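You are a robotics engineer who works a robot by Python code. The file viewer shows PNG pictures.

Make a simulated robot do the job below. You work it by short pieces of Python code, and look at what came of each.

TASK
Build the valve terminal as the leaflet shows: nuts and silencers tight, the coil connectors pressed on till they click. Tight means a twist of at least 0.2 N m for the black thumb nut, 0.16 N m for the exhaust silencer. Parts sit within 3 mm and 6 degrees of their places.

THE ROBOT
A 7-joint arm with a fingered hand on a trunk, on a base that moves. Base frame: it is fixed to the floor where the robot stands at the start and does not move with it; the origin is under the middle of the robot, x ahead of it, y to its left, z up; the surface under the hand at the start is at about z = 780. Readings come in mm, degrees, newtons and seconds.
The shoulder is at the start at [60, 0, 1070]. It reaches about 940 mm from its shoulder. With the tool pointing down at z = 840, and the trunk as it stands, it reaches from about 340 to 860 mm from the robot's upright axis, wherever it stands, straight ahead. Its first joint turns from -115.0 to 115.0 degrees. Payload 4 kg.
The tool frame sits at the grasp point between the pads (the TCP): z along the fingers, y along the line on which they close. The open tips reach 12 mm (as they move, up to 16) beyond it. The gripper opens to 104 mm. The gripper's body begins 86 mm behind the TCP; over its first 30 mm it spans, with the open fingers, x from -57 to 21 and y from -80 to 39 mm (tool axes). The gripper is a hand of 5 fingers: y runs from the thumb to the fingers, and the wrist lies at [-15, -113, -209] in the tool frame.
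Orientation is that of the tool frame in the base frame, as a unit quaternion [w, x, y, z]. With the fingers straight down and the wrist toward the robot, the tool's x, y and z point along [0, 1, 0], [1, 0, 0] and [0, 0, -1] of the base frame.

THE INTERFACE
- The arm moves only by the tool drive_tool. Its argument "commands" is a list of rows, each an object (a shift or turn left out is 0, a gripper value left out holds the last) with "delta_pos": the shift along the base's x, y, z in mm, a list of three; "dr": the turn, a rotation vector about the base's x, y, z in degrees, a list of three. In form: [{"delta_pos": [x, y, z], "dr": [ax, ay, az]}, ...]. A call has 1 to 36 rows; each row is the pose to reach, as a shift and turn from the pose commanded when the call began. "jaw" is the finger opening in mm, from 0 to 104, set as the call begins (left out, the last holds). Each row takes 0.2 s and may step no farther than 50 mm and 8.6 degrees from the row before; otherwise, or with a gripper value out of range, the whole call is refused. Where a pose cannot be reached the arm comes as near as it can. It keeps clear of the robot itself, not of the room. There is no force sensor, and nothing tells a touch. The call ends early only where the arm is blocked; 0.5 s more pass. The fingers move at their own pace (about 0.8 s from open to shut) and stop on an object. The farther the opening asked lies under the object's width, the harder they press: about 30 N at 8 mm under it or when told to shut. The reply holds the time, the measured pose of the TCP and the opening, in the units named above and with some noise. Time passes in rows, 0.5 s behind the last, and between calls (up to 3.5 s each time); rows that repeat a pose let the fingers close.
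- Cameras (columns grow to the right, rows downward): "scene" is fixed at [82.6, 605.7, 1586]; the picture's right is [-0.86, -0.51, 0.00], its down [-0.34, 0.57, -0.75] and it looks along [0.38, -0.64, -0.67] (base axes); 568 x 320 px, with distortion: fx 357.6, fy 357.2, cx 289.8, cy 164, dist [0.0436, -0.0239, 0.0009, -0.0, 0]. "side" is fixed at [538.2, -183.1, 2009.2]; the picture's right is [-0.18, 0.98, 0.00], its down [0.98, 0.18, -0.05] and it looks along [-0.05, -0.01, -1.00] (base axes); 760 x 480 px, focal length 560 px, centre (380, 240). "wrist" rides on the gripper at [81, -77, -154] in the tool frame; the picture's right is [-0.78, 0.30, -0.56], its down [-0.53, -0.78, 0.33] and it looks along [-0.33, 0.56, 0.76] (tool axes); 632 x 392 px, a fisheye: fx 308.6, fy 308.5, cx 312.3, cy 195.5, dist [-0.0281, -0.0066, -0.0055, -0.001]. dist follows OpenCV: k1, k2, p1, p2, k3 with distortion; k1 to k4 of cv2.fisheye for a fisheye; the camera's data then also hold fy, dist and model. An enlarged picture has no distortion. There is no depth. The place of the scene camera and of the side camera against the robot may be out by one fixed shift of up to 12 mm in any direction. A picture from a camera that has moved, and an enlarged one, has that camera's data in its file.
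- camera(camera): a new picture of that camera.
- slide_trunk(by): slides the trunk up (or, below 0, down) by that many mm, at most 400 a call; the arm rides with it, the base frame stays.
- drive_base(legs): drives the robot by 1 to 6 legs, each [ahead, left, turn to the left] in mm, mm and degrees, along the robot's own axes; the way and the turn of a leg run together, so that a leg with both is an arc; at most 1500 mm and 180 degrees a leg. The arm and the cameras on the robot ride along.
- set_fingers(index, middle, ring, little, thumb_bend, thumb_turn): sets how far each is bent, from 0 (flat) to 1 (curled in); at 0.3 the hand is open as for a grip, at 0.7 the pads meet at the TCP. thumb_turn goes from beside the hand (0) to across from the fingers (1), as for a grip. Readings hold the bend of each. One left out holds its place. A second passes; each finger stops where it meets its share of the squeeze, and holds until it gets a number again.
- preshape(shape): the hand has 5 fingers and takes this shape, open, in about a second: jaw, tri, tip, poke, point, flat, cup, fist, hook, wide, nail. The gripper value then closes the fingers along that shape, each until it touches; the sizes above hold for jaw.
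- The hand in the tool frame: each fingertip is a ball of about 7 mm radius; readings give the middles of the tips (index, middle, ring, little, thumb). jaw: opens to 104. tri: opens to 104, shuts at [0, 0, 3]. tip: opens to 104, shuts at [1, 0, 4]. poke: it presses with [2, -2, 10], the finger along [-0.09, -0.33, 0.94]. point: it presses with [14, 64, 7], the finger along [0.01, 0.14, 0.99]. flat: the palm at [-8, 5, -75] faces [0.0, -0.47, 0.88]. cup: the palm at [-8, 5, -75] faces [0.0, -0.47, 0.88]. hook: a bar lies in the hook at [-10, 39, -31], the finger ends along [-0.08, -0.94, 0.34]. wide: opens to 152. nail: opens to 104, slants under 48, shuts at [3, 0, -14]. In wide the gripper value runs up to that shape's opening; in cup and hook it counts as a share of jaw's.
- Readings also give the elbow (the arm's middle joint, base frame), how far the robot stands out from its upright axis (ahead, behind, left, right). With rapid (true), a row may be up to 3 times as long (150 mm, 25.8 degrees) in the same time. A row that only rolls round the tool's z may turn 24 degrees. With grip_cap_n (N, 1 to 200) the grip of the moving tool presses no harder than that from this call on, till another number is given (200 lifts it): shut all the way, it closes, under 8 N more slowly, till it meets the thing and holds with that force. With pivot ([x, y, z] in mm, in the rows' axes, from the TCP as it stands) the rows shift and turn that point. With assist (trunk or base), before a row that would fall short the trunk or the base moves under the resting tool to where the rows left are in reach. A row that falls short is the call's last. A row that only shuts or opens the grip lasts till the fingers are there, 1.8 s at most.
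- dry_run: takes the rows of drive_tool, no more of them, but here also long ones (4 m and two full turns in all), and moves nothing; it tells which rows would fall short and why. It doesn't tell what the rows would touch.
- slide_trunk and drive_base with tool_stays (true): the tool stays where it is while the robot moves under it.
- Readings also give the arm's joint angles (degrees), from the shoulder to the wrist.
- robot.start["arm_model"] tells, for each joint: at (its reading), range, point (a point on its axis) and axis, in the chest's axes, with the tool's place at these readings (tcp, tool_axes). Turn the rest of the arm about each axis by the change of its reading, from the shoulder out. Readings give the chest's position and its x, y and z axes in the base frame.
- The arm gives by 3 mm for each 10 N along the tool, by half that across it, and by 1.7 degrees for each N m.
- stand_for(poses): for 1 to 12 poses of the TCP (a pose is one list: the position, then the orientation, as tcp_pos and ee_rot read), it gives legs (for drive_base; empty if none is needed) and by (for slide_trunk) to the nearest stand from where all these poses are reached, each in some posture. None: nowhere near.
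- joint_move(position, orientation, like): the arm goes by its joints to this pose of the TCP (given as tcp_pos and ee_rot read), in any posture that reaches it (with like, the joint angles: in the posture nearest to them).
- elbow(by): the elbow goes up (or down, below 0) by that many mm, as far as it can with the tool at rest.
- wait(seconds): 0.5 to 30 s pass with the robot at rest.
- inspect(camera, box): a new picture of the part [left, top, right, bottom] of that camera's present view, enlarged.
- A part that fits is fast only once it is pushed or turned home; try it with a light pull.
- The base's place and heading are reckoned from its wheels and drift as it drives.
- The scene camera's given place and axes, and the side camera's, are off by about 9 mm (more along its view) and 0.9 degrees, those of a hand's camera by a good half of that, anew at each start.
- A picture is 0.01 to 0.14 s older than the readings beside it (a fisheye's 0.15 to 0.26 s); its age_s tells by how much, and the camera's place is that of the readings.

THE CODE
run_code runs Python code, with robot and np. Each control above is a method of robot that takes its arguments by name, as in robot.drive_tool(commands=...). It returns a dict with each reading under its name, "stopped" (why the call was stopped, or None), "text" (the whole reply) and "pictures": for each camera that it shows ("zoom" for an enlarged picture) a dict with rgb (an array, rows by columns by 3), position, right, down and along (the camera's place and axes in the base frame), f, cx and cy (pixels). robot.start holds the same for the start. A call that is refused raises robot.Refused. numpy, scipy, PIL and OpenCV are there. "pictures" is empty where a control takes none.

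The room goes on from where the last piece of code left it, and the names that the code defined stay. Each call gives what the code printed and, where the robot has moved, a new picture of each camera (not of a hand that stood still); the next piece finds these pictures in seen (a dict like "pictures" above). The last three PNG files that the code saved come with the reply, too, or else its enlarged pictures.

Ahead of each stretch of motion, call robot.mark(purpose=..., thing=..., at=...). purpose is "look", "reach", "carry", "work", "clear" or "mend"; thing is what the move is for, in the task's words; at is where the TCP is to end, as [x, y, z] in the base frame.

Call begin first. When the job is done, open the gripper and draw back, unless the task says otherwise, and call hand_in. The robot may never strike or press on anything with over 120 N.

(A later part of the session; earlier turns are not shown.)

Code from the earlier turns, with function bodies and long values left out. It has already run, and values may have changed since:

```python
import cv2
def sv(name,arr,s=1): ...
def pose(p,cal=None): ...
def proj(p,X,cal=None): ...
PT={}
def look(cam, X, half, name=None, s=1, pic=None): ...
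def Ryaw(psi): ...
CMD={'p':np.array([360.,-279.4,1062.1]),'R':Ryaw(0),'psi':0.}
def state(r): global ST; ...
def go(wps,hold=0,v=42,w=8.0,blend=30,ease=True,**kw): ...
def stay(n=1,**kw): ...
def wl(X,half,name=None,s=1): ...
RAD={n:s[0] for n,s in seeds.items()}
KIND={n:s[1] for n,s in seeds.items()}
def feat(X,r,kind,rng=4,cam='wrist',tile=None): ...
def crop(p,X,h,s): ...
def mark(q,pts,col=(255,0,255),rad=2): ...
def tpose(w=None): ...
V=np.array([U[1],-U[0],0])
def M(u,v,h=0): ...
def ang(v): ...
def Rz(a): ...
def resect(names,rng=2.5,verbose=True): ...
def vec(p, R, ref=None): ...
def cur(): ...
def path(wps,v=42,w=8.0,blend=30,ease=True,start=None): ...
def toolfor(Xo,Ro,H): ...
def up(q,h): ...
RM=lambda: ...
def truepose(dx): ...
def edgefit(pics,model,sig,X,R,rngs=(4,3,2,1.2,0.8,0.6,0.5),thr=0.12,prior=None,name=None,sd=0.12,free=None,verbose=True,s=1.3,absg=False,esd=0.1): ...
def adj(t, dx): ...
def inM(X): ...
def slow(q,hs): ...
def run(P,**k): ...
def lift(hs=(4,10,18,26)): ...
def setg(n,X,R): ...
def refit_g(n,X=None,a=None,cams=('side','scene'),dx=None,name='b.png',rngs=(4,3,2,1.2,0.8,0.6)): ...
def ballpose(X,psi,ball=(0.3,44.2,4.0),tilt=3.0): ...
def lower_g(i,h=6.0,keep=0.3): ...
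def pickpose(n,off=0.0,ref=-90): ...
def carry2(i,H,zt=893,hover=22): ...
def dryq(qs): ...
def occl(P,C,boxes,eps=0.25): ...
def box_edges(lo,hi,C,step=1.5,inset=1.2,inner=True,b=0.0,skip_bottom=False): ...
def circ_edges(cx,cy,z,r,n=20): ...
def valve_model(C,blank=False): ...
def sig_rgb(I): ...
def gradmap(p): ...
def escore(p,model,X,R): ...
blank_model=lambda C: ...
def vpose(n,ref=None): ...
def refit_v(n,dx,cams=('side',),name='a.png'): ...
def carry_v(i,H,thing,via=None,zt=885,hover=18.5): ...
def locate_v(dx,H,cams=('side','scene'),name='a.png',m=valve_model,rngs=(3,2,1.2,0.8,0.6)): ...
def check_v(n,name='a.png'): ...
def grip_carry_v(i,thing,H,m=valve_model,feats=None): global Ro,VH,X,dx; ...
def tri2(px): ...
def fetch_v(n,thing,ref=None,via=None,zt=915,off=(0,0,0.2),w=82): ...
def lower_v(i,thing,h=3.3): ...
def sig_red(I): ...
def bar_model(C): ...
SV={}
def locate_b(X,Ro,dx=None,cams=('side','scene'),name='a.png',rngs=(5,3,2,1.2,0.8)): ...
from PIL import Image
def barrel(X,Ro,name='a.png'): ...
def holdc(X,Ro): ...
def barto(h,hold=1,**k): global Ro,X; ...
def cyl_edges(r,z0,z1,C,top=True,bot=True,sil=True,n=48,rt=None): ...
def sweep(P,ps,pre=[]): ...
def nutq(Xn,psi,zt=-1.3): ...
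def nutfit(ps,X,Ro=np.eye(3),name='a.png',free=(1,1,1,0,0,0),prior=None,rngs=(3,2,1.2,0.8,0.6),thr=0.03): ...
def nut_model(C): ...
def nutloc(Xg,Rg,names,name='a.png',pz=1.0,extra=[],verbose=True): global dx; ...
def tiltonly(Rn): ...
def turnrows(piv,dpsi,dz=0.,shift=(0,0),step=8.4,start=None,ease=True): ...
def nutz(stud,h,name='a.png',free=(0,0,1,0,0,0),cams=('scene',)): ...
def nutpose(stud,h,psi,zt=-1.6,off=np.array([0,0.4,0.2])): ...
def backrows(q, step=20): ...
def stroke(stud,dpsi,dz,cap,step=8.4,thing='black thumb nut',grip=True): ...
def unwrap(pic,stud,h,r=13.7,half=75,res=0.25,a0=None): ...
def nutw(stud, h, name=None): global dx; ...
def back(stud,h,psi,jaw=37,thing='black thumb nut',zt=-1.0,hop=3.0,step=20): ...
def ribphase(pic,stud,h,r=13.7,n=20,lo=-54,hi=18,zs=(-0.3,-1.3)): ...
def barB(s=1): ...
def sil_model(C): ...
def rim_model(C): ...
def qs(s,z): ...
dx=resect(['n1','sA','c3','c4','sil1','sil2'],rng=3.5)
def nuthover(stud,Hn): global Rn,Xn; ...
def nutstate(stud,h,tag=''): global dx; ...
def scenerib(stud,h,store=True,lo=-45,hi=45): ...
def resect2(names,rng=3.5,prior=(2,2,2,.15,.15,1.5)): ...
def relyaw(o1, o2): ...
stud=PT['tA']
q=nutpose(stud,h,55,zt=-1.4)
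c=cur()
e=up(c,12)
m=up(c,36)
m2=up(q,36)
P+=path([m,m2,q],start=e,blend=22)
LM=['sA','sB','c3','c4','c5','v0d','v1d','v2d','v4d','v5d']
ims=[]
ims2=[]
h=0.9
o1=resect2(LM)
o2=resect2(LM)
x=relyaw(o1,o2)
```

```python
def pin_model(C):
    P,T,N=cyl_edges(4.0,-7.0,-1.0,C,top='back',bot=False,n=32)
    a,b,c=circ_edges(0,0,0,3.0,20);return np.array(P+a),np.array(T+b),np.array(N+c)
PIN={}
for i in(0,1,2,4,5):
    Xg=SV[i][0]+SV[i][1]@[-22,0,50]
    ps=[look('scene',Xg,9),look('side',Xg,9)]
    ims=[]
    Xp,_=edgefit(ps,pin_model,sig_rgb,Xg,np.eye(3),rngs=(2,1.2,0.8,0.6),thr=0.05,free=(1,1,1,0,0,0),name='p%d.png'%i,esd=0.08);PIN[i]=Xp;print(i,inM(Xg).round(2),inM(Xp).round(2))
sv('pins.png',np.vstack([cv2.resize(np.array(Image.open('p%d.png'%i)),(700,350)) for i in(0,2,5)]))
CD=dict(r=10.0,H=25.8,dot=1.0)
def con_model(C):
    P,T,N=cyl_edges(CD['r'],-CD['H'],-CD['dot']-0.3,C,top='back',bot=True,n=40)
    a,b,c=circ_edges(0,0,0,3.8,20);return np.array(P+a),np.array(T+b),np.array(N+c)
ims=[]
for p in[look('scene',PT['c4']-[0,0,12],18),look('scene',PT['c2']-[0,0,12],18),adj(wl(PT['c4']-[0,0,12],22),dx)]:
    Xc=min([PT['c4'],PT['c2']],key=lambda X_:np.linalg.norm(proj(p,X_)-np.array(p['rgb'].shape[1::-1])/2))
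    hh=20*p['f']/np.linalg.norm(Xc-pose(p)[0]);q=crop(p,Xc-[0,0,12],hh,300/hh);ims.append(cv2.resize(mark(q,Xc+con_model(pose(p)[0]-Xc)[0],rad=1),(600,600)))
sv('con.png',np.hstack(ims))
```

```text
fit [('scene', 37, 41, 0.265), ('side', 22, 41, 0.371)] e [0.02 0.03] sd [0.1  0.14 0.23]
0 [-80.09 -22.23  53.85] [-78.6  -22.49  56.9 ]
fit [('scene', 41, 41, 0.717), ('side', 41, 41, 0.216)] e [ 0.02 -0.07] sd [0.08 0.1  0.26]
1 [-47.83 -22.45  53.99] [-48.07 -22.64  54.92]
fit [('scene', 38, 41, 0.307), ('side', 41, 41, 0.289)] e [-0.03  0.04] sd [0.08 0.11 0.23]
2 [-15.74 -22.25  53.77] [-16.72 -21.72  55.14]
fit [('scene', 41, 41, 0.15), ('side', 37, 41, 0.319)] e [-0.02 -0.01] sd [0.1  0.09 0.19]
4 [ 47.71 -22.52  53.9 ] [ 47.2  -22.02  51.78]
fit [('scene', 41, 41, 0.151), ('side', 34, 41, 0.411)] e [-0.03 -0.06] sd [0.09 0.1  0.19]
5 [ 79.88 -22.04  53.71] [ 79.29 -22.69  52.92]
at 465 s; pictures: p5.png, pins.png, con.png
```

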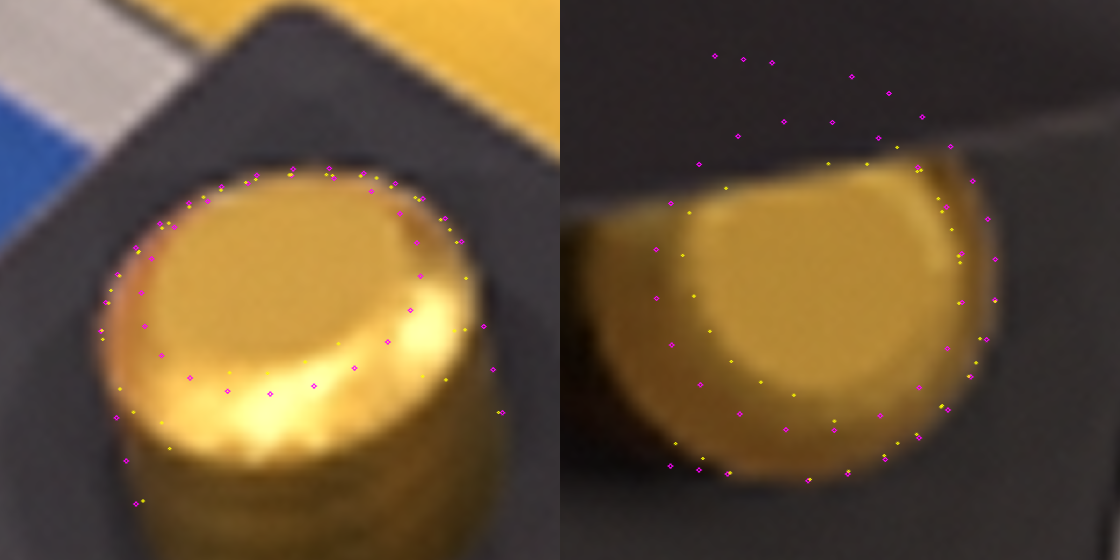

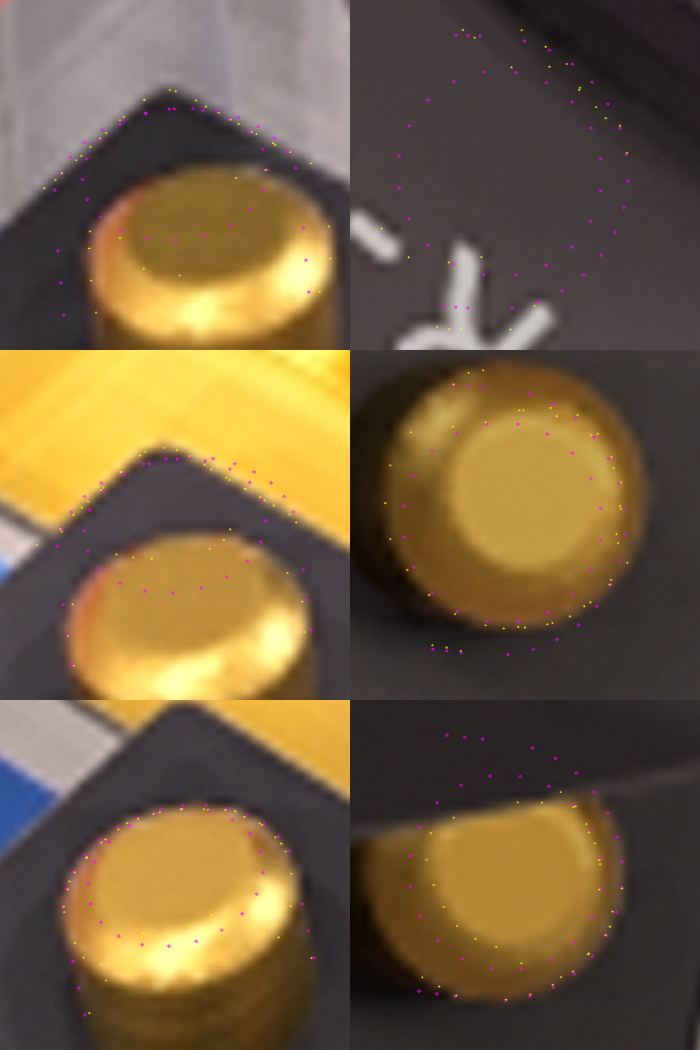

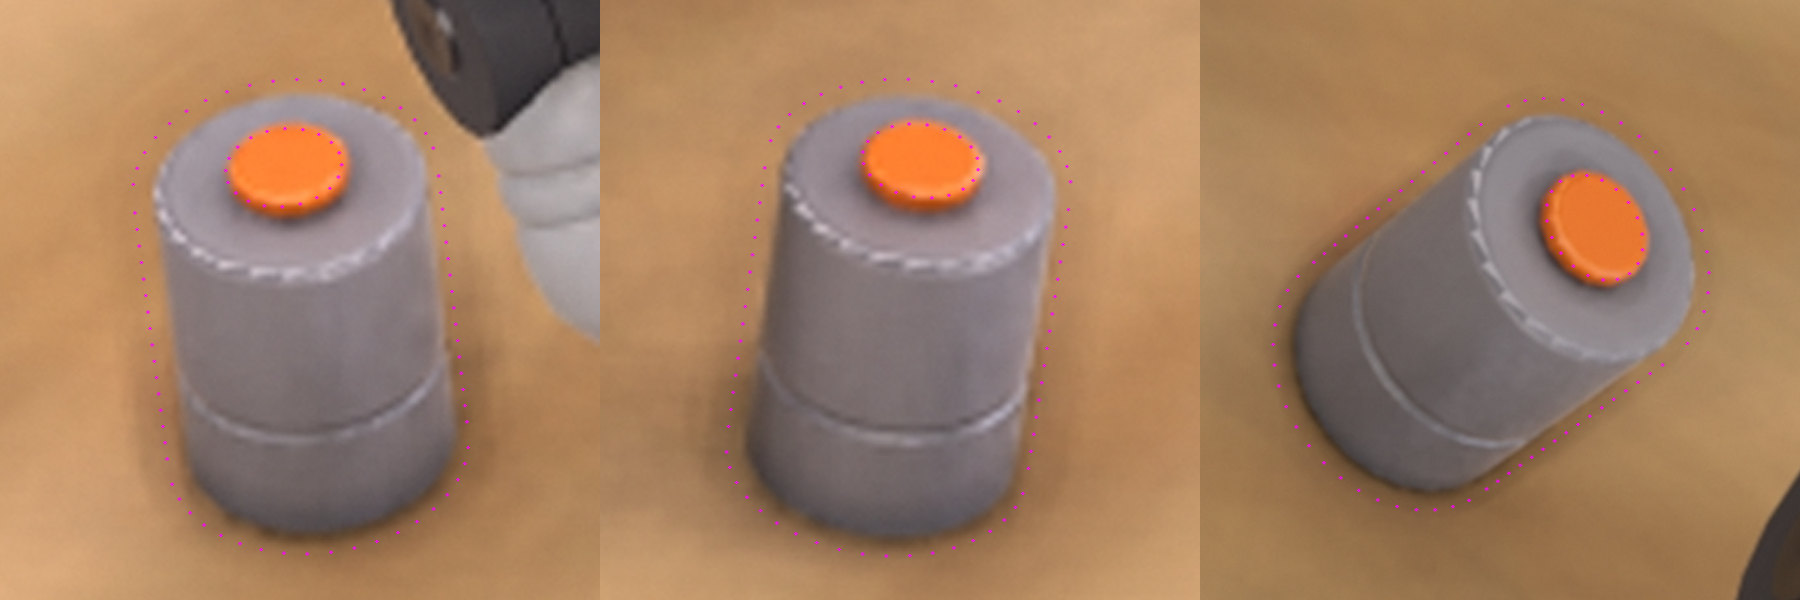

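```python
CD.update(r=9.0,H=25.7,dot=1.6)
ZT=-7.0   # the dot's top in the tool frame
def conq(Xc,psi,off): R=Ryaw(psi);return np.array([*(Xc-R@[0,1.6,ZT]-off),psi,0,0])
psi0=ang(V);q=conq(PT['c4'],psi0,np.array([0.,0.3,-0.3]));c=cur();print(q)
robot.mark(purpose='reach',thing='coil connector',at=[float(v) for v in q[:3]])
P=slow(c,(4,12));e=up(c,12);m=up(c,32);m2=q.copy();m2[2]=m[2]-15
P+=path([m,m2,up(q,25),q],start=e,blend=25);run(P+[P[-1]],jaw=34)
def pin_model(C):
    P,T,N=cyl_edges(4.0,-6.0,-1.4,C,top='back',bot=False,n=32)
    a,b,c=circ_edges(0,0,0,2.5,20);return np.array(P+a),np.array(T+b),np.array(N+c)
def pinfit(i,ps,name=None,free=(1,1,1,0,0,0),h=52.3):
    Xg=PIN[i] if free[2]==0 else M(*inM(SV[i][0]+SV[i][1]@[-22,0,50])[:2],h)
    Xp,_=edgefit(ps,pin_model,sig_rgb,Xg,np.eye(3),rngs=(1.0,0.8,0.6),thr=0.05,free=free,name=name,esd=0.08);print(i,inM(Xp).round(2));return Xp
for i in(0,1,2,4,5):
    Xg=M(*inM(SV[i][0]+SV[i][1]@[-22,0,50])[:2],52)
    PIN[i]=pinfit(i,[look('scene',Xg,9),look('side',Xg,9)],'p%d.png'%i)
sv('pins.png',np.vstack([np.hstack([cv2.resize(np.array(Image.open('p%d.png'%i)),(600,300)) for i in ii]) for ii in((0,1),(2,4),(5,5))]))
wl(PT['c4']-[0,0,8],40,'b.png')
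```

```text
[629.97205247  -3.06570605 805.19556091  -4.40405988   0.           0.        ]
t 468.0 stopped None cmd [630.   -3.1 805.2] -4.4 tcp [629.8  -2.6 807.1] err [-0.2  0.5  1.9] [0.09 0.24 0.11] w 34.1 q [-5.0, 47.6, -8.1, 98.4, 134.8, 3.6, -128.1]
   tips [8.4, 24.3, 3.8] [1.1, -23.9, 3.2] bend [0.57, 0.57, 0.95, 0.96, 0.57, 1.0]
fit [('scene', 39, 39, 0.083), ('side', 39, 39, 0.079)] e [ 0.04 -0.07] sd [0.06 0.07 0.13]
0 [-79.89 -22.48  53.35]
fit [('scene', 39, 39, 0.108), ('side', 39, 39, 0.128)] e [ 0.04 -0.05] sd [0.07 0.08 0.15]
1 [-47.56 -22.82  53.35]
fit [('scene', 39, 39, 0.14), ('side', 39, 39, 0.122)] e [ 0.03 -0.05] sd [0.07 0.08 0.15]
2 [-15.58 -22.82  53.3 ]
fit [('scene', 38, 39, 0.108), ('side', 39, 39, 0.169)] e [ 0.03 -0.02] sd [0.08 0.08 0.16]
4 [ 47.84 -22.86  53.28]
fit [('scene', 39, 39, 0.111), ('side', 39, 39, 0.122)] e [ 0.02 -0.01] sd [0.08 0.07 0.15]
5 [ 79.32 -22.79  53.28]
at 468 s; pictures: scene, wrist, side, p5.png, pins.png, b.png
```

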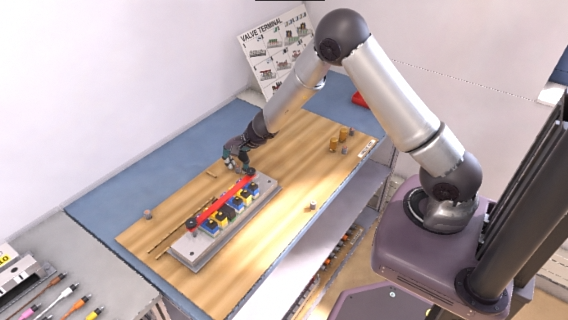

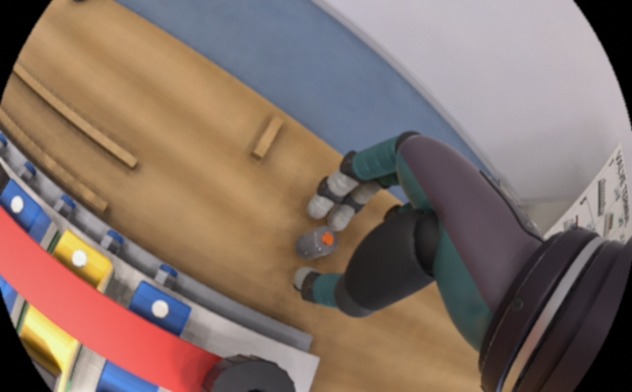

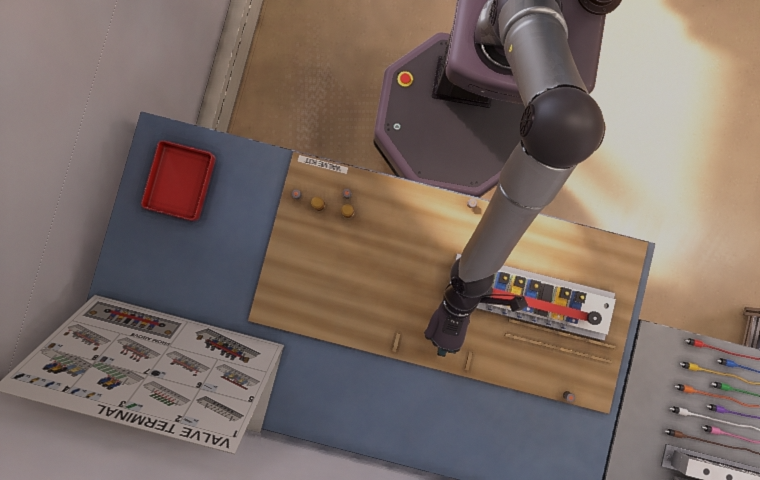

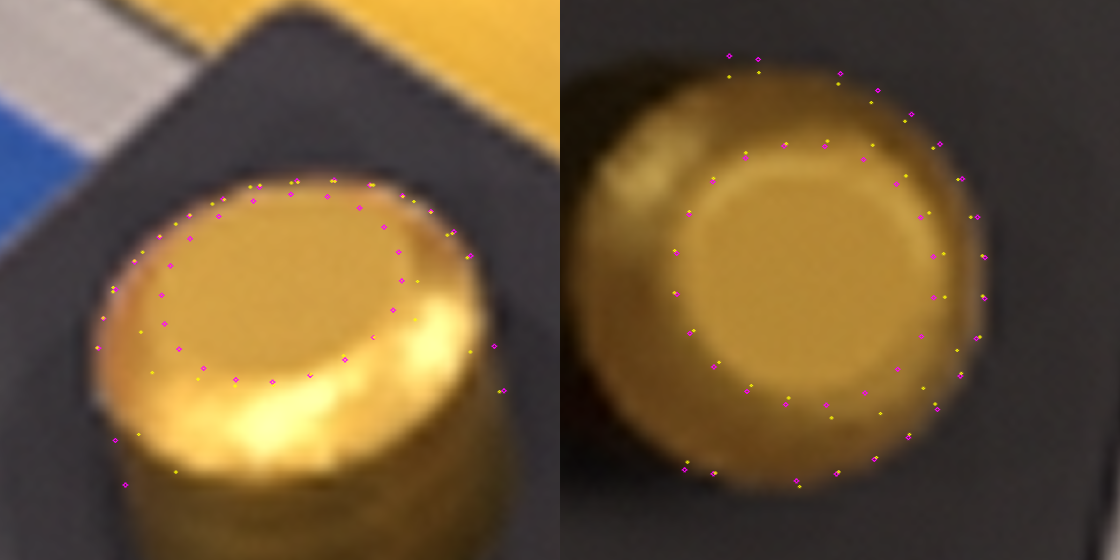

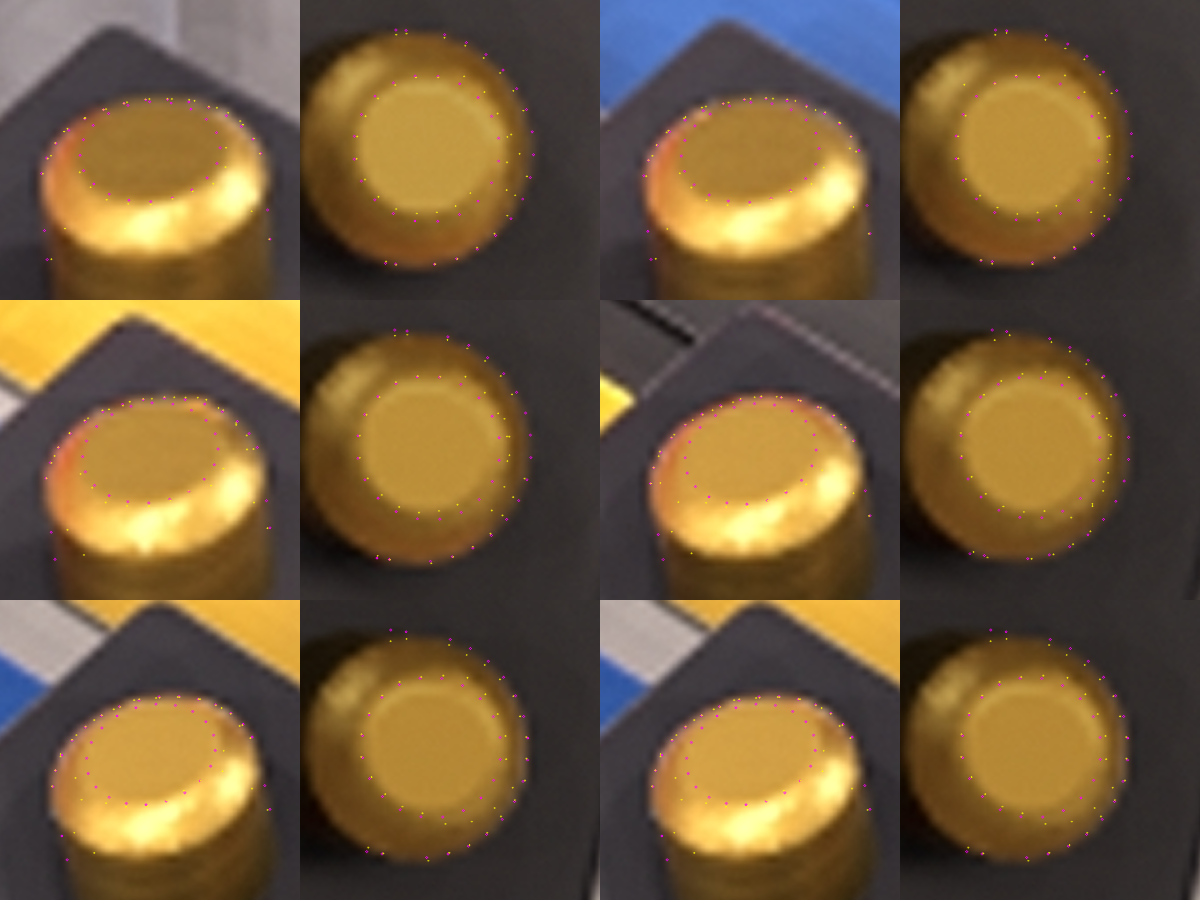

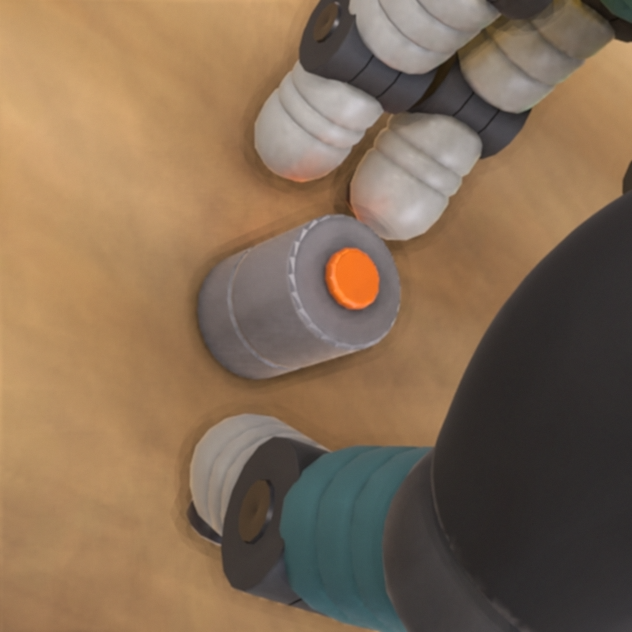

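```python
for n in('v0d','v1d','v2d','v4d','v5d'):
    obs=[]
    for c_ in('side','scene'):
        X_,r,e,sc,t=feat(PT[n],RAD[n],KIND[n],2,cam=c_);obs.append((X_,r,e,sc))
    print(n,[((o[0]-PT[n]).round(2)[:2],round(o[1],2),round(o[2],2)) for o in obs])
    if obs[0][2]<0.15 and abs(obs[0][1]-RAD[n])<0.3: PT[n]=obs[0][0]
for i in PIN: PT['p%d'%i]=PIN[i];RAD['p%d'%i]=2.5;KIND['p%d'%i]=KIND['c1']
LM=['sA','sB','c1','c2','c3','c4','c5','v0d','v1d','v2d','v4d','v5d','sil1','sil2']
dx=resect(LM,rng=3.5);p,R=truepose(dx);print(p-CMD['p'],(PT['c4']-p)@R)
```

```text
v0d [(array([-1.15,  1.64]), np.float64(3.18), np.float64(0.23)), (array([0.02, 0.08]), np.float64(2.87), np.float64(0.06))]
v1d [(array([ 1.86, -0.8 ]), np.float64(3.38), np.float64(0.26)), (array([2.16, 0.86]), np.float64(2.84), np.float64(0.17))]
v2d [(array([-0.18,  0.05]), np.float64(2.91), np.float64(0.03)), (array([1.96, 0.05]), np.float64(2.81), np.float64(0.32))]
v4d [(array([0.01, 0.36]), np.float64(2.65), np.float64(0.05)), (array([2.3 , 0.76]), np.float64(2.69), np.float64(0.23))]
v5d [(array([-0.42,  0.14]), np.float64(2.91), np.float64(0.03)), (array([ 1.88, -0.08]), np.float64(2.73), np.float64(0.23))]
resect ['c4', 'v0d', 'v1d'] true-reported [-1.43  0.37 -0.1   0.06 -0.04  0.15] rms 0.093
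[-0.05320176  0.52818558  0.16230925] [-0.21393865  1.64307136 -6.54497215]
at 468 s; pictures: 1604_zoom.png, 1605_zoom.png, 1606_zoom.png
```

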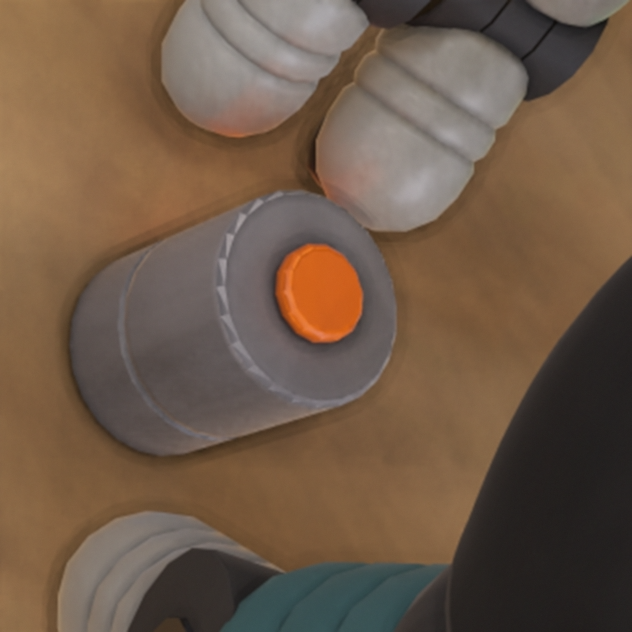

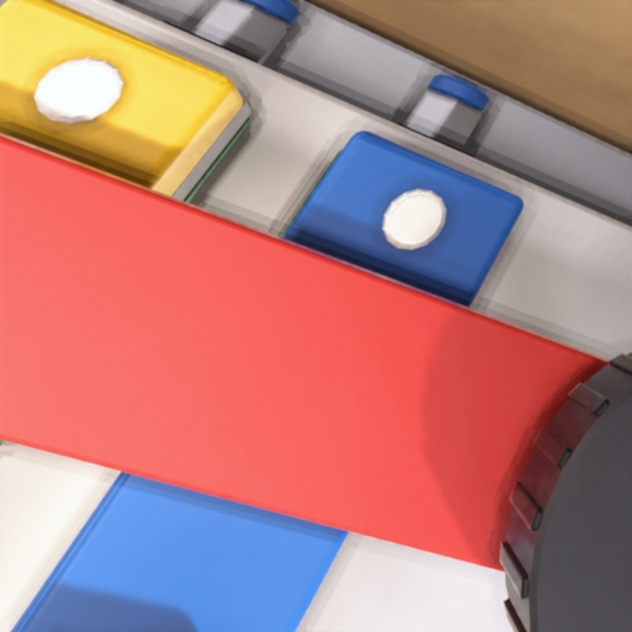

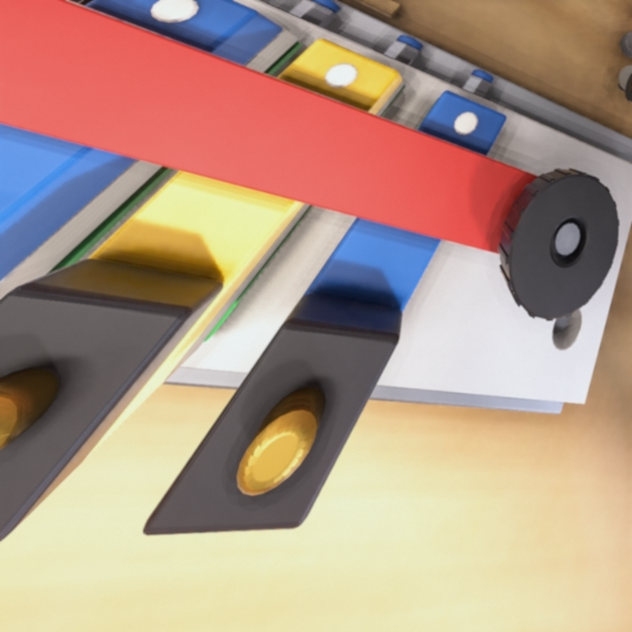

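```python
def conloc(Xg,Rg=np.eye(3),name='a.png',scene=True,pz=1.0,verbose=True):
    global dx
    dx=resect(LM,rng=3.5,verbose=verbose);p,R=truepose(dx)
    ps=[adj(wl(Xg-Rg[:,2]*11,24),dx)]+([look('scene',Xg-Rg[:,2]*12,17)] if scene else [])
    Xn,Rn=edgefit(ps,con_model,sig_rgb,Xg,Rg,rngs=(3,2,1.2,0.8,0.6),thr=0.03,free=(1,1,1,1,1,0),prior=np.array([2,2,pz,30,30,30]),name=name,esd=0.08,verbose=verbose)
    Rn=tiltonly(Rn)
    print('true-cmd',(p-CMD['p']).round(2),'top in tool',((Xn-p)@R).round(2),'tilt',np.degrees(Rn[:2,2]).round(1));return Xn,Rn
LM.remove('c4')
stay(1,jaw=10,grip_cap_n=20);print(ST['fingertips'])
c=cur();robot.mark(purpose='carry',thing='coil connector',at=[float(v) for v in up(c,25)[:3]])
P,e=lift((3,8,16,25,25));run(P);print(ST['fingertips'])
p,R=tpose();Xn,Rn=conloc(p+R@[0,1.6,-6.5],scene=False)
sv('b.png',cv2.resize(look('scene',Xn-[0,0,10],25)['rgb'],(889,500)))
```

```text
t 469.5 stopped None cmd [630.   -3.1 805.2] -4.4 tcp [630.8  -1.5 807.1] err [0.8 1.6 1.9] [0.17 0.32 0.11] w 11.4 q [-5.0, 47.7, -8.1, 98.4, 134.8, 3.6, -128.0]
   tips [9.4, 9.5, 4.7] [1.4, -10.7, 1.3] bend [0.68, 0.67, 1.0, 1.0, 0.65, 1.0]
[[9.4, 9.5, 4.7], [-9.6, 12.5, 2.9], [-25.0, -7.5, -62.0], [-36.0, -7.9, -67.1], [1.4, -10.7, 1.3]]
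t 471.2 stopped None cmd [630.   -3.1 830.2] -4.4 tcp [631.   -1.8 831.2] err [1.  1.3 1. ] [0.09 0.24 0.11] w 11.4 q [-0.9, 44.2, -2.6, 98.6, 131.9, -0.7, -128.0]
   tips [7.5, 10.3, 4.1] [-0.6, -12.6, 1.4] bend [0.68, 0.66, 1.0, 1.0, 0.65, 1.0]
[[7.5, 10.3, 4.1], [-8.4, 11.8, 4.1], [-24.7, -4.9, -63.8], [-35.2, -7.4, -68.2], [-0.6, -12.6, 1.4]]
resect ['v0d', 'v1d', 'v2d'] true-reported [-1.4   1.09  0.64  0.01  0.   -0.08] rms 0.052
fit [('wrist', 73, 86, 0.118)] e [0.08] sd [0.44 0.52 0.81 0.44 0.51]
true-cmd [ 0.52  0.88 -0.31] top in tool [-1.32  0.22 -5.85] tilt [1.7 4.4]
at 471 s; pictures: scene, wrist, side, a.png, b.png
```

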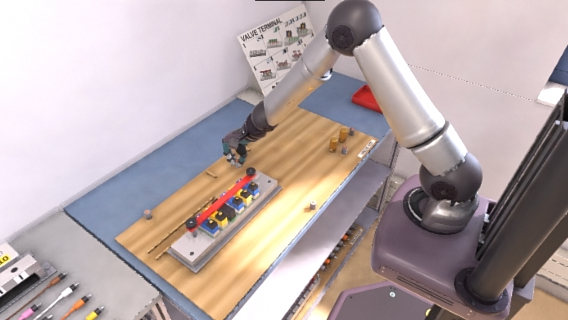

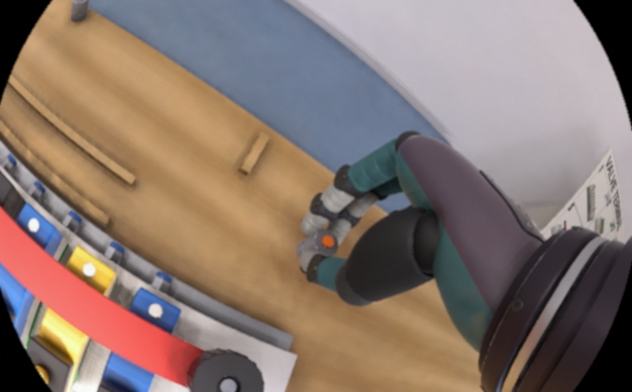

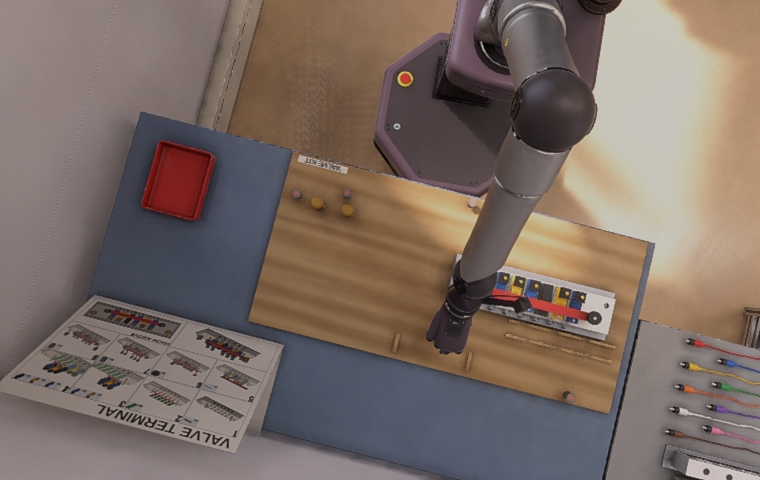

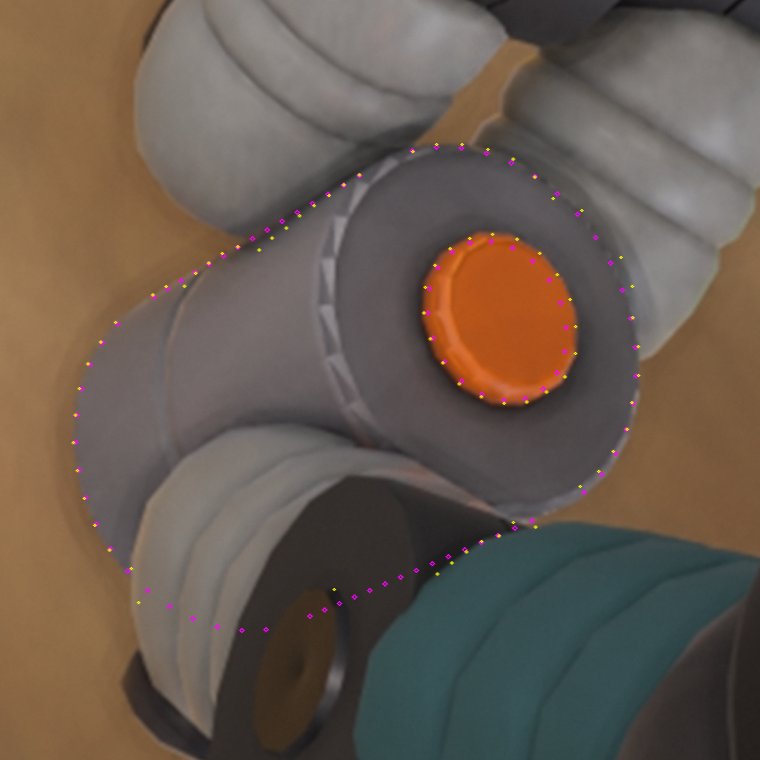

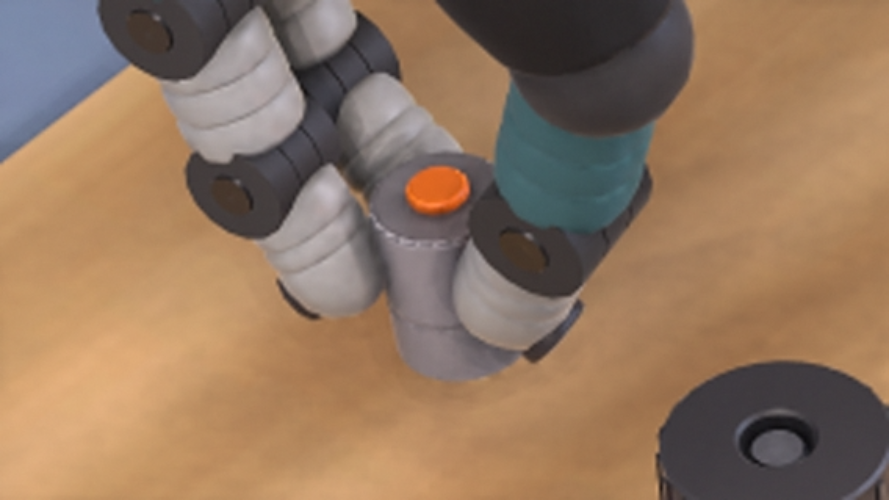

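```python
Xn,Rn=conloc(Xn,Rn,name=None)
def conpose(i,gap,Xn,Rn,psi=None,off=None):
    # tool pose that puts the held connector upright with its bottom 'gap' over pin i
    if off is None: Hc=holdc(Xn,Rn)
    else: p,R=truepose(dx);Hc=((Xn-p)@R,R.T@Rn)
    Rd_=np.eye(3) if psi is None else Rz(psi-CMD['psi'])
    q=vec(*toolfor(PIN[i]+[0,0,gap+CD['H']],Rd_,Hc),ref=psi)
    if off is not None: q[:3]-=off
    return q,Hc
def conhover(i,Hc,name='a.png'):
    global Xn,Rn
    p,R=tpose();Xn,Rn=conloc(p+R@Hc[0],R@Hc[1],name=name);B=Xn-Rn[:,2]*CD['H'];print('bottom - pin',(B-PIN[i]).round(2));return B-PIN[i]
q,Hc=conpose(0,4.5,Xn,Rn,off=np.array([0.2,0.3,-0.2]));c=cur();print(q)
robot.mark(purpose='carry',thing='coil connector',at=[float(v) for v in q[:3]])
m=c.copy();m[2]=q[2]+25;m[:2]+=(q-c)[:2]*0.1
go([m,up(q,25),q],hold=1,v=30,blend=35)
e=conhover(0,Hc)
sv('b.png',np.hstack([wl(Xn-[0,0,20],32)['rgb'],cv2.resize(look('scene',Xn-[0,0,20],26)['rgb'],(1122,632))]))
```

```text
resect ['v0d', 'v1d', 'v2d'] true-reported [-1.4   1.09  0.65  0.01  0.   -0.08] rms 0.054
fit [('wrist', 74, 86, 0.12), ('scene', 83, 88, 0.267)] e [ 0.04 -0.04] sd [0.25 0.29 0.41 0.36 0.42]
true-cmd [ 0.52  0.88 -0.31] top in tool [-0.83 -0.31 -6.72] tilt [1.2 4.5]
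[506.52800665  83.2732366  899.55088312  -4.43540172   4.6362762   -1.02477146]
t 474.5 stopped None cmd [506.5  83.3 899.6] -4.4 tcp [506.1  84.2 901.4] err [-0.4  0.9  1.8] [ 0.12  0.28 -0.09] w 11.7 q [-29.9, 23.6, -22.2, 122.6, 131.4, 2.9, -112.3]
   tips [7.5, 10.3, 4.1] [0.0, -11.4, 2.2] bend [0.67, 0.66, 1.0, 1.0, 0.65, 1.0]
resect ['sB', 'c5'] true-reported [-1.32 -0.   -0.68 -0.02  0.03  0.02] rms 0.001
fit [('wrist', 76, 86, 0.081), ('scene', 79, 88, 0.294)] e [ 0.06 -0.  ] sd [0.25 0.27 0.41 0.41 0.41]
true-cmd [0.26 0.52 0.03] top in tool [-1.07 -0.52 -7.45] tilt [ 0.  -1.3]
bottom - pin [-0.14  0.52  5.46]
at 475 s; pictures: scene, wrist, side, a.png, b.png
```

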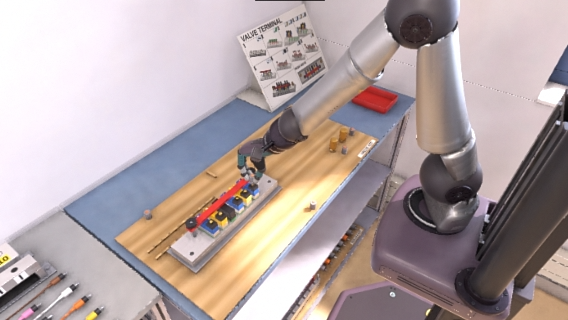

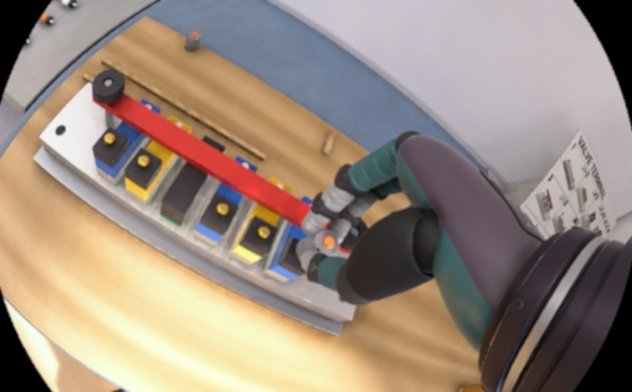

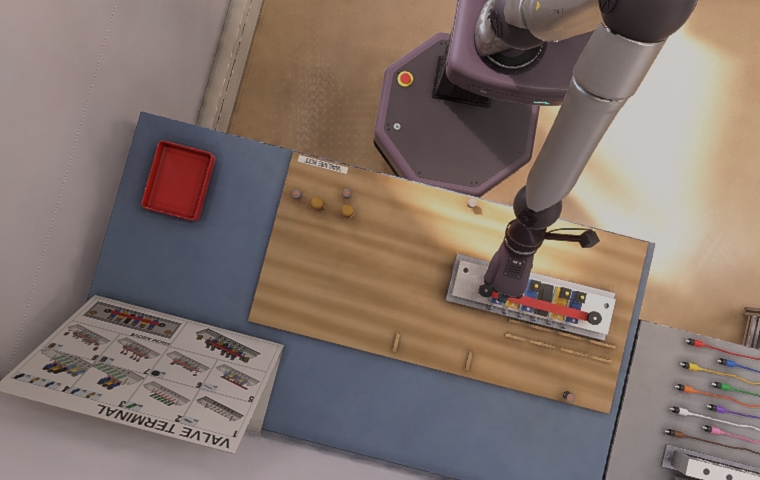

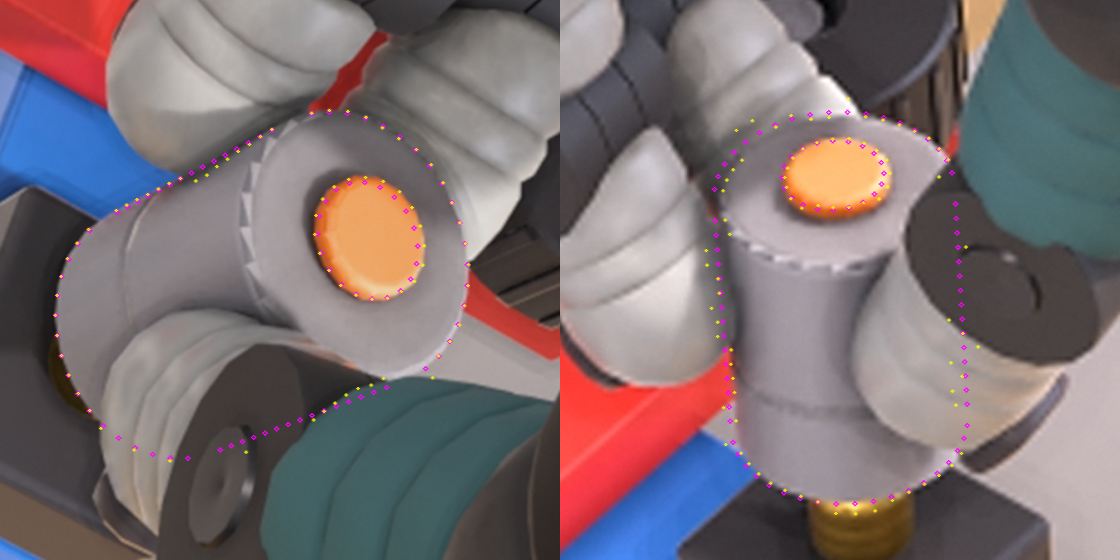

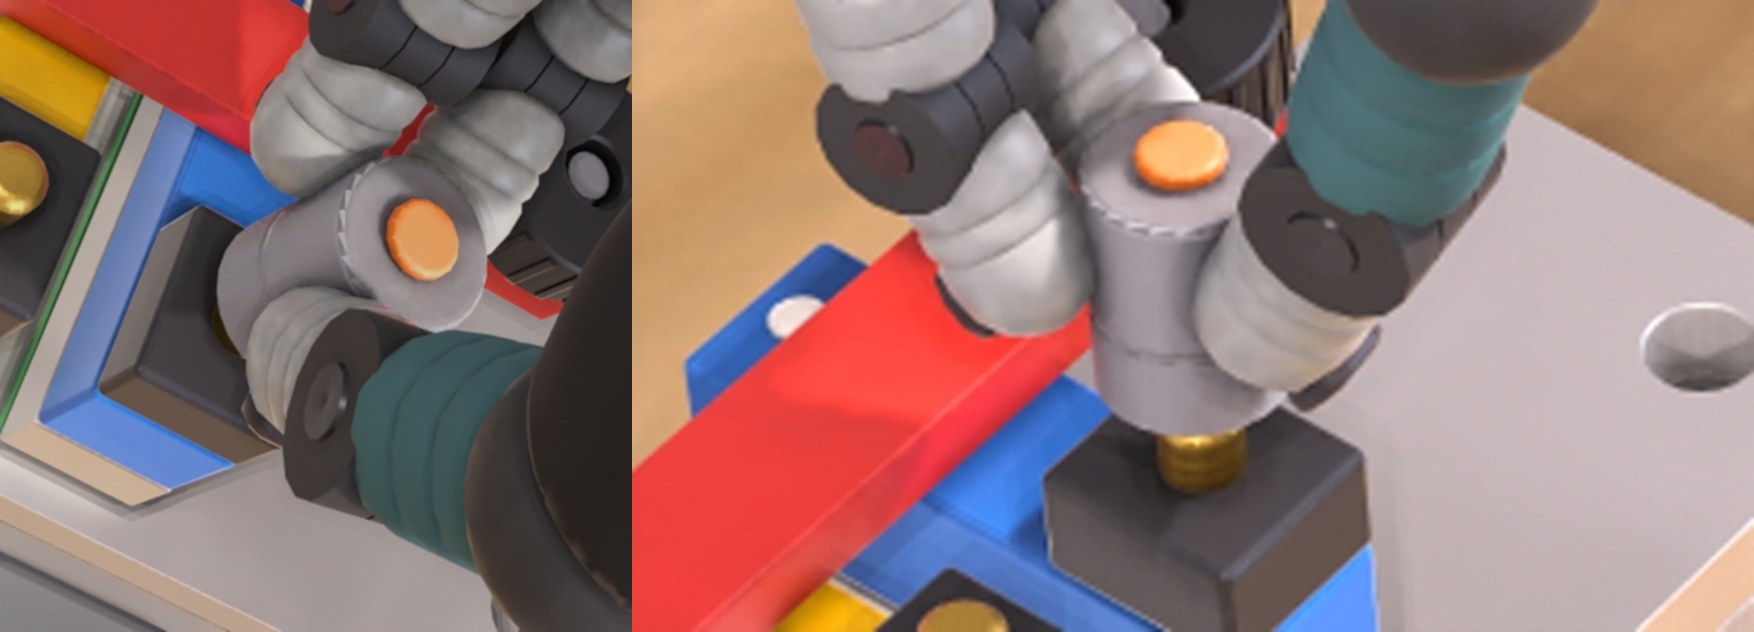

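```python
def conlook(): sv('b.png',np.hstack([wl(Xn-[0,0,18],32)['rgb'],cv2.resize(look('scene',Xn-[0,0,18],26)['rgb'],(1122,632))]))
qa,Hc=conpose(0,2.5,Xn,Rn);c=cur();qa[4:]=c[4:]+0.7*(qa[4:]-c[4:]);print(c,qa)
robot.mark(purpose='carry',thing='coil connector',at=[float(v) for v in up(qa,-7.5)[:3]])
run(slow(qa,(0,-2,-4,-6,-7.5,-7.5)))
p,R=truepose(dx);Ht=(np.array([-1.07,-0.52,-7.3]),Hc[1])
e=conhover(0,Ht);conlook()
```

```text
[506.52800665  83.2732366  899.55088312  -4.43540172   4.6362762   -1.02477146] [506.66756451  83.16796749 896.57463538  -4.42307256   3.71889261  -1.0348553 ]
t 476.4 stopped None cmd [506.7  83.2 889.1] -4.4 tcp [506.8  84.  890.5] err [0.1 0.8 1.4] [-0.11 -0.15 -0.13] w 11.3 q [-36.8, 26.6, -29.5, 122.9, 134.0, 6.0, -112.7]
   tips [7.5, 10.3, 4.1] [0.0, -11.4, 2.2] bend [0.68, 0.67, 1.0, 1.0, 0.66, 1.0]
resect ['sB', 'c5'] true-reported [-1.96  0.61 -0.57 -0.01  0.07  0.01] rms 0.003
fit [('wrist', 74, 86, 0.223), ('scene', 86, 88, 0.363)] e [ 0.01 -0.02] sd [0.29 0.33 0.47 0.53 0.45]
true-cmd [-0.16  1.17 -0.53] top in tool [  0.49  -2.03 -10.21] tilt [-2.1  1. ]
bottom - pin [-1.    1.64 -2.72]
at 476 s; pictures: scene, wrist, side, a.png, b.png
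```

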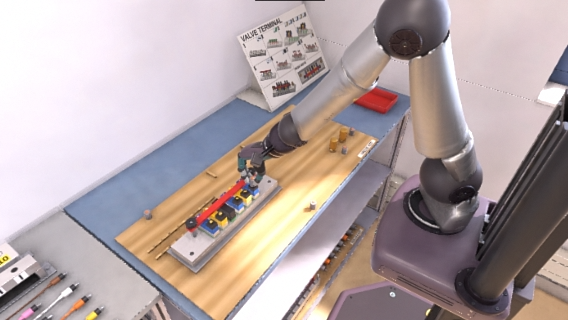

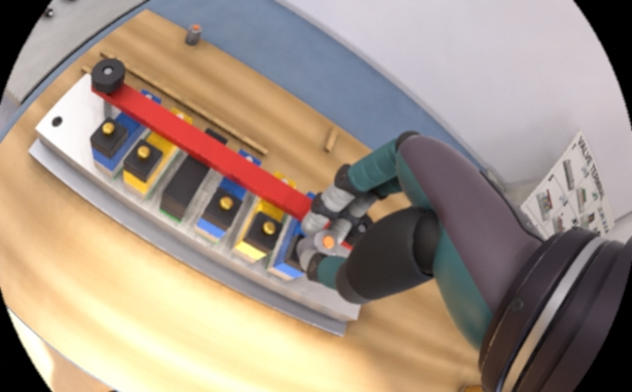

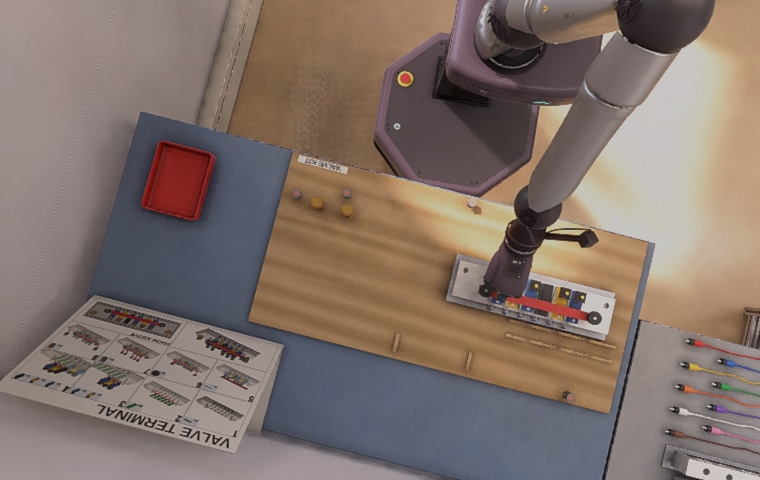

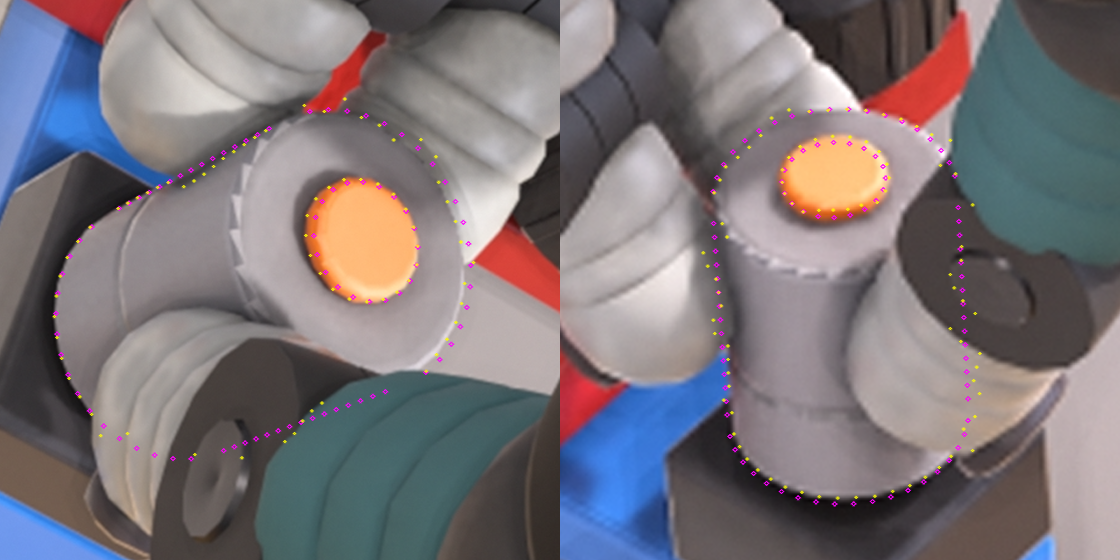

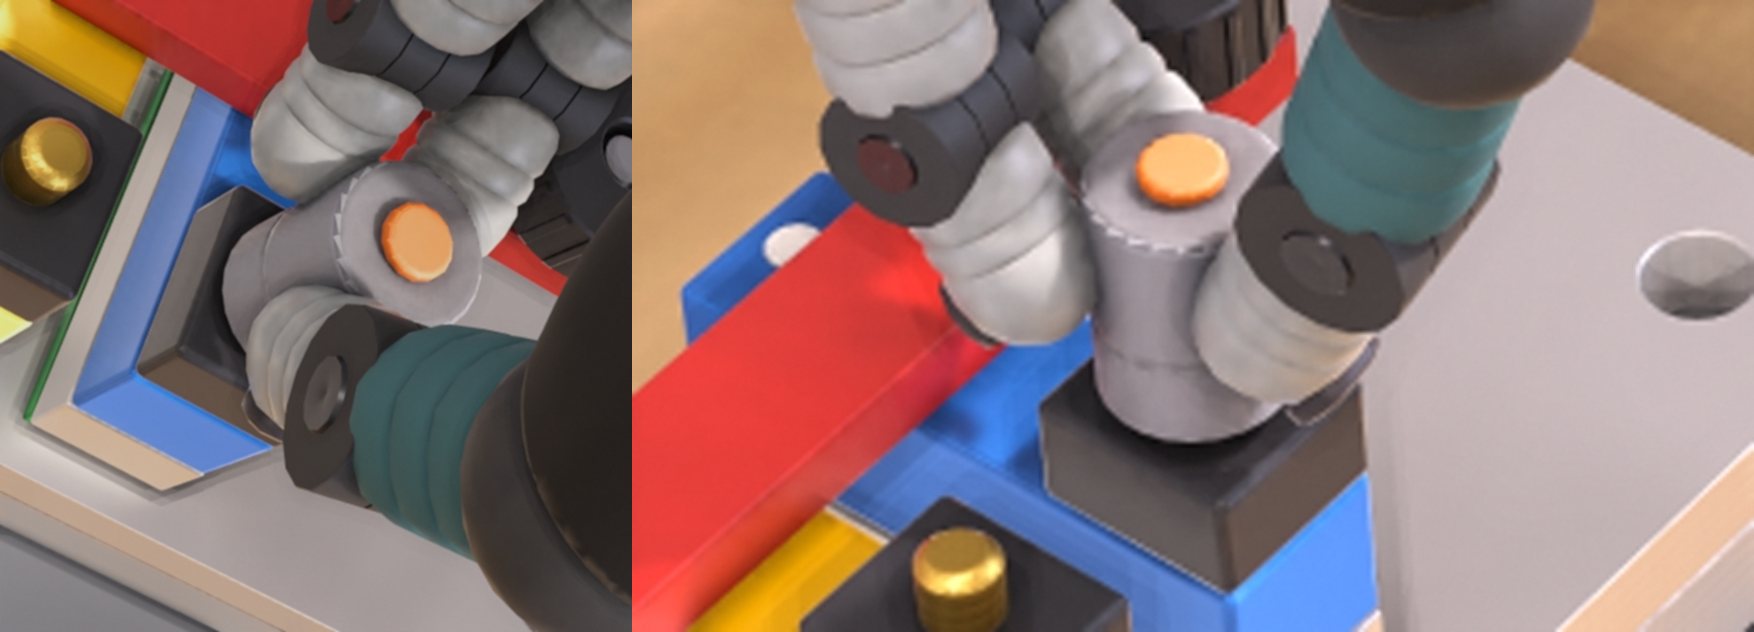

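```python
def conz(i,g,name=None,cams=('scene',),wrist=False):
    Xg=PIN[i]+[0,0,g+CD['H']];ps=[look(c,Xg-[0,0,12],17) for c in cams]
    Xc,_=edgefit(ps,con_model,sig_rgb,Xg,np.eye(3),rngs=(2.5,1.5,1,0.6),thr=0.03,free=(0,0,1,0,0,0),name=name,esd=0.08,verbose=False)
    return round(Xc[2]-CD['H']-PIN[i][2],2),ps[0]
def handz():
    global dx
    dx=resect(LM,rng=3.5,verbose=False);p,R=truepose(dx);return (p-CMD['p']).round(2)
g,t0=conz(0,-5.3,'a.png');print('gap',g,handz())
c=cur();robot.mark(purpose='work',thing='coil connector',at=[float(v) for v in up(c,-5)[:3]])
run(slow(c,(0,-2,-3.5,-5,-5)),jaw=5,grip_cap_n=28);print(ST['fingertips'])
g,t1=conz(0,-7,'a.png');print('gap',g,handz());Xn=PIN[0]+[0,0,g+CD['H']];conlook()
```

```text
gap -4.65 [-0.16  1.17 -0.53]
t 478.0 stopped None cmd [506.7  83.2 884.1] -4.4 tcp [507.   85.7 888.4] err [0.3 2.5 4.3] [-0.04 -0.4  -0.13] w 9.2 q [-37.7, 27.5, -30.6, 122.9, 134.6, 6.9, -112.6]
   tips [8.7, 9.1, 3.1] [0.4, -11.3, 2.1] bend [0.69, 0.67, 1.0, 1.0, 0.66, 1.0]
[[8.7, 9.1, 3.1], [-9.9, 11.3, 2.9], [-25.0, -5.5, -65.6], [-35.8, -6.7, -69.9], [0.4, -11.3, 2.1]]
gap -6.26 [0.74 1.33 2.79]
at 478 s; pictures: scene, wrist, side, a.png, b.png
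```

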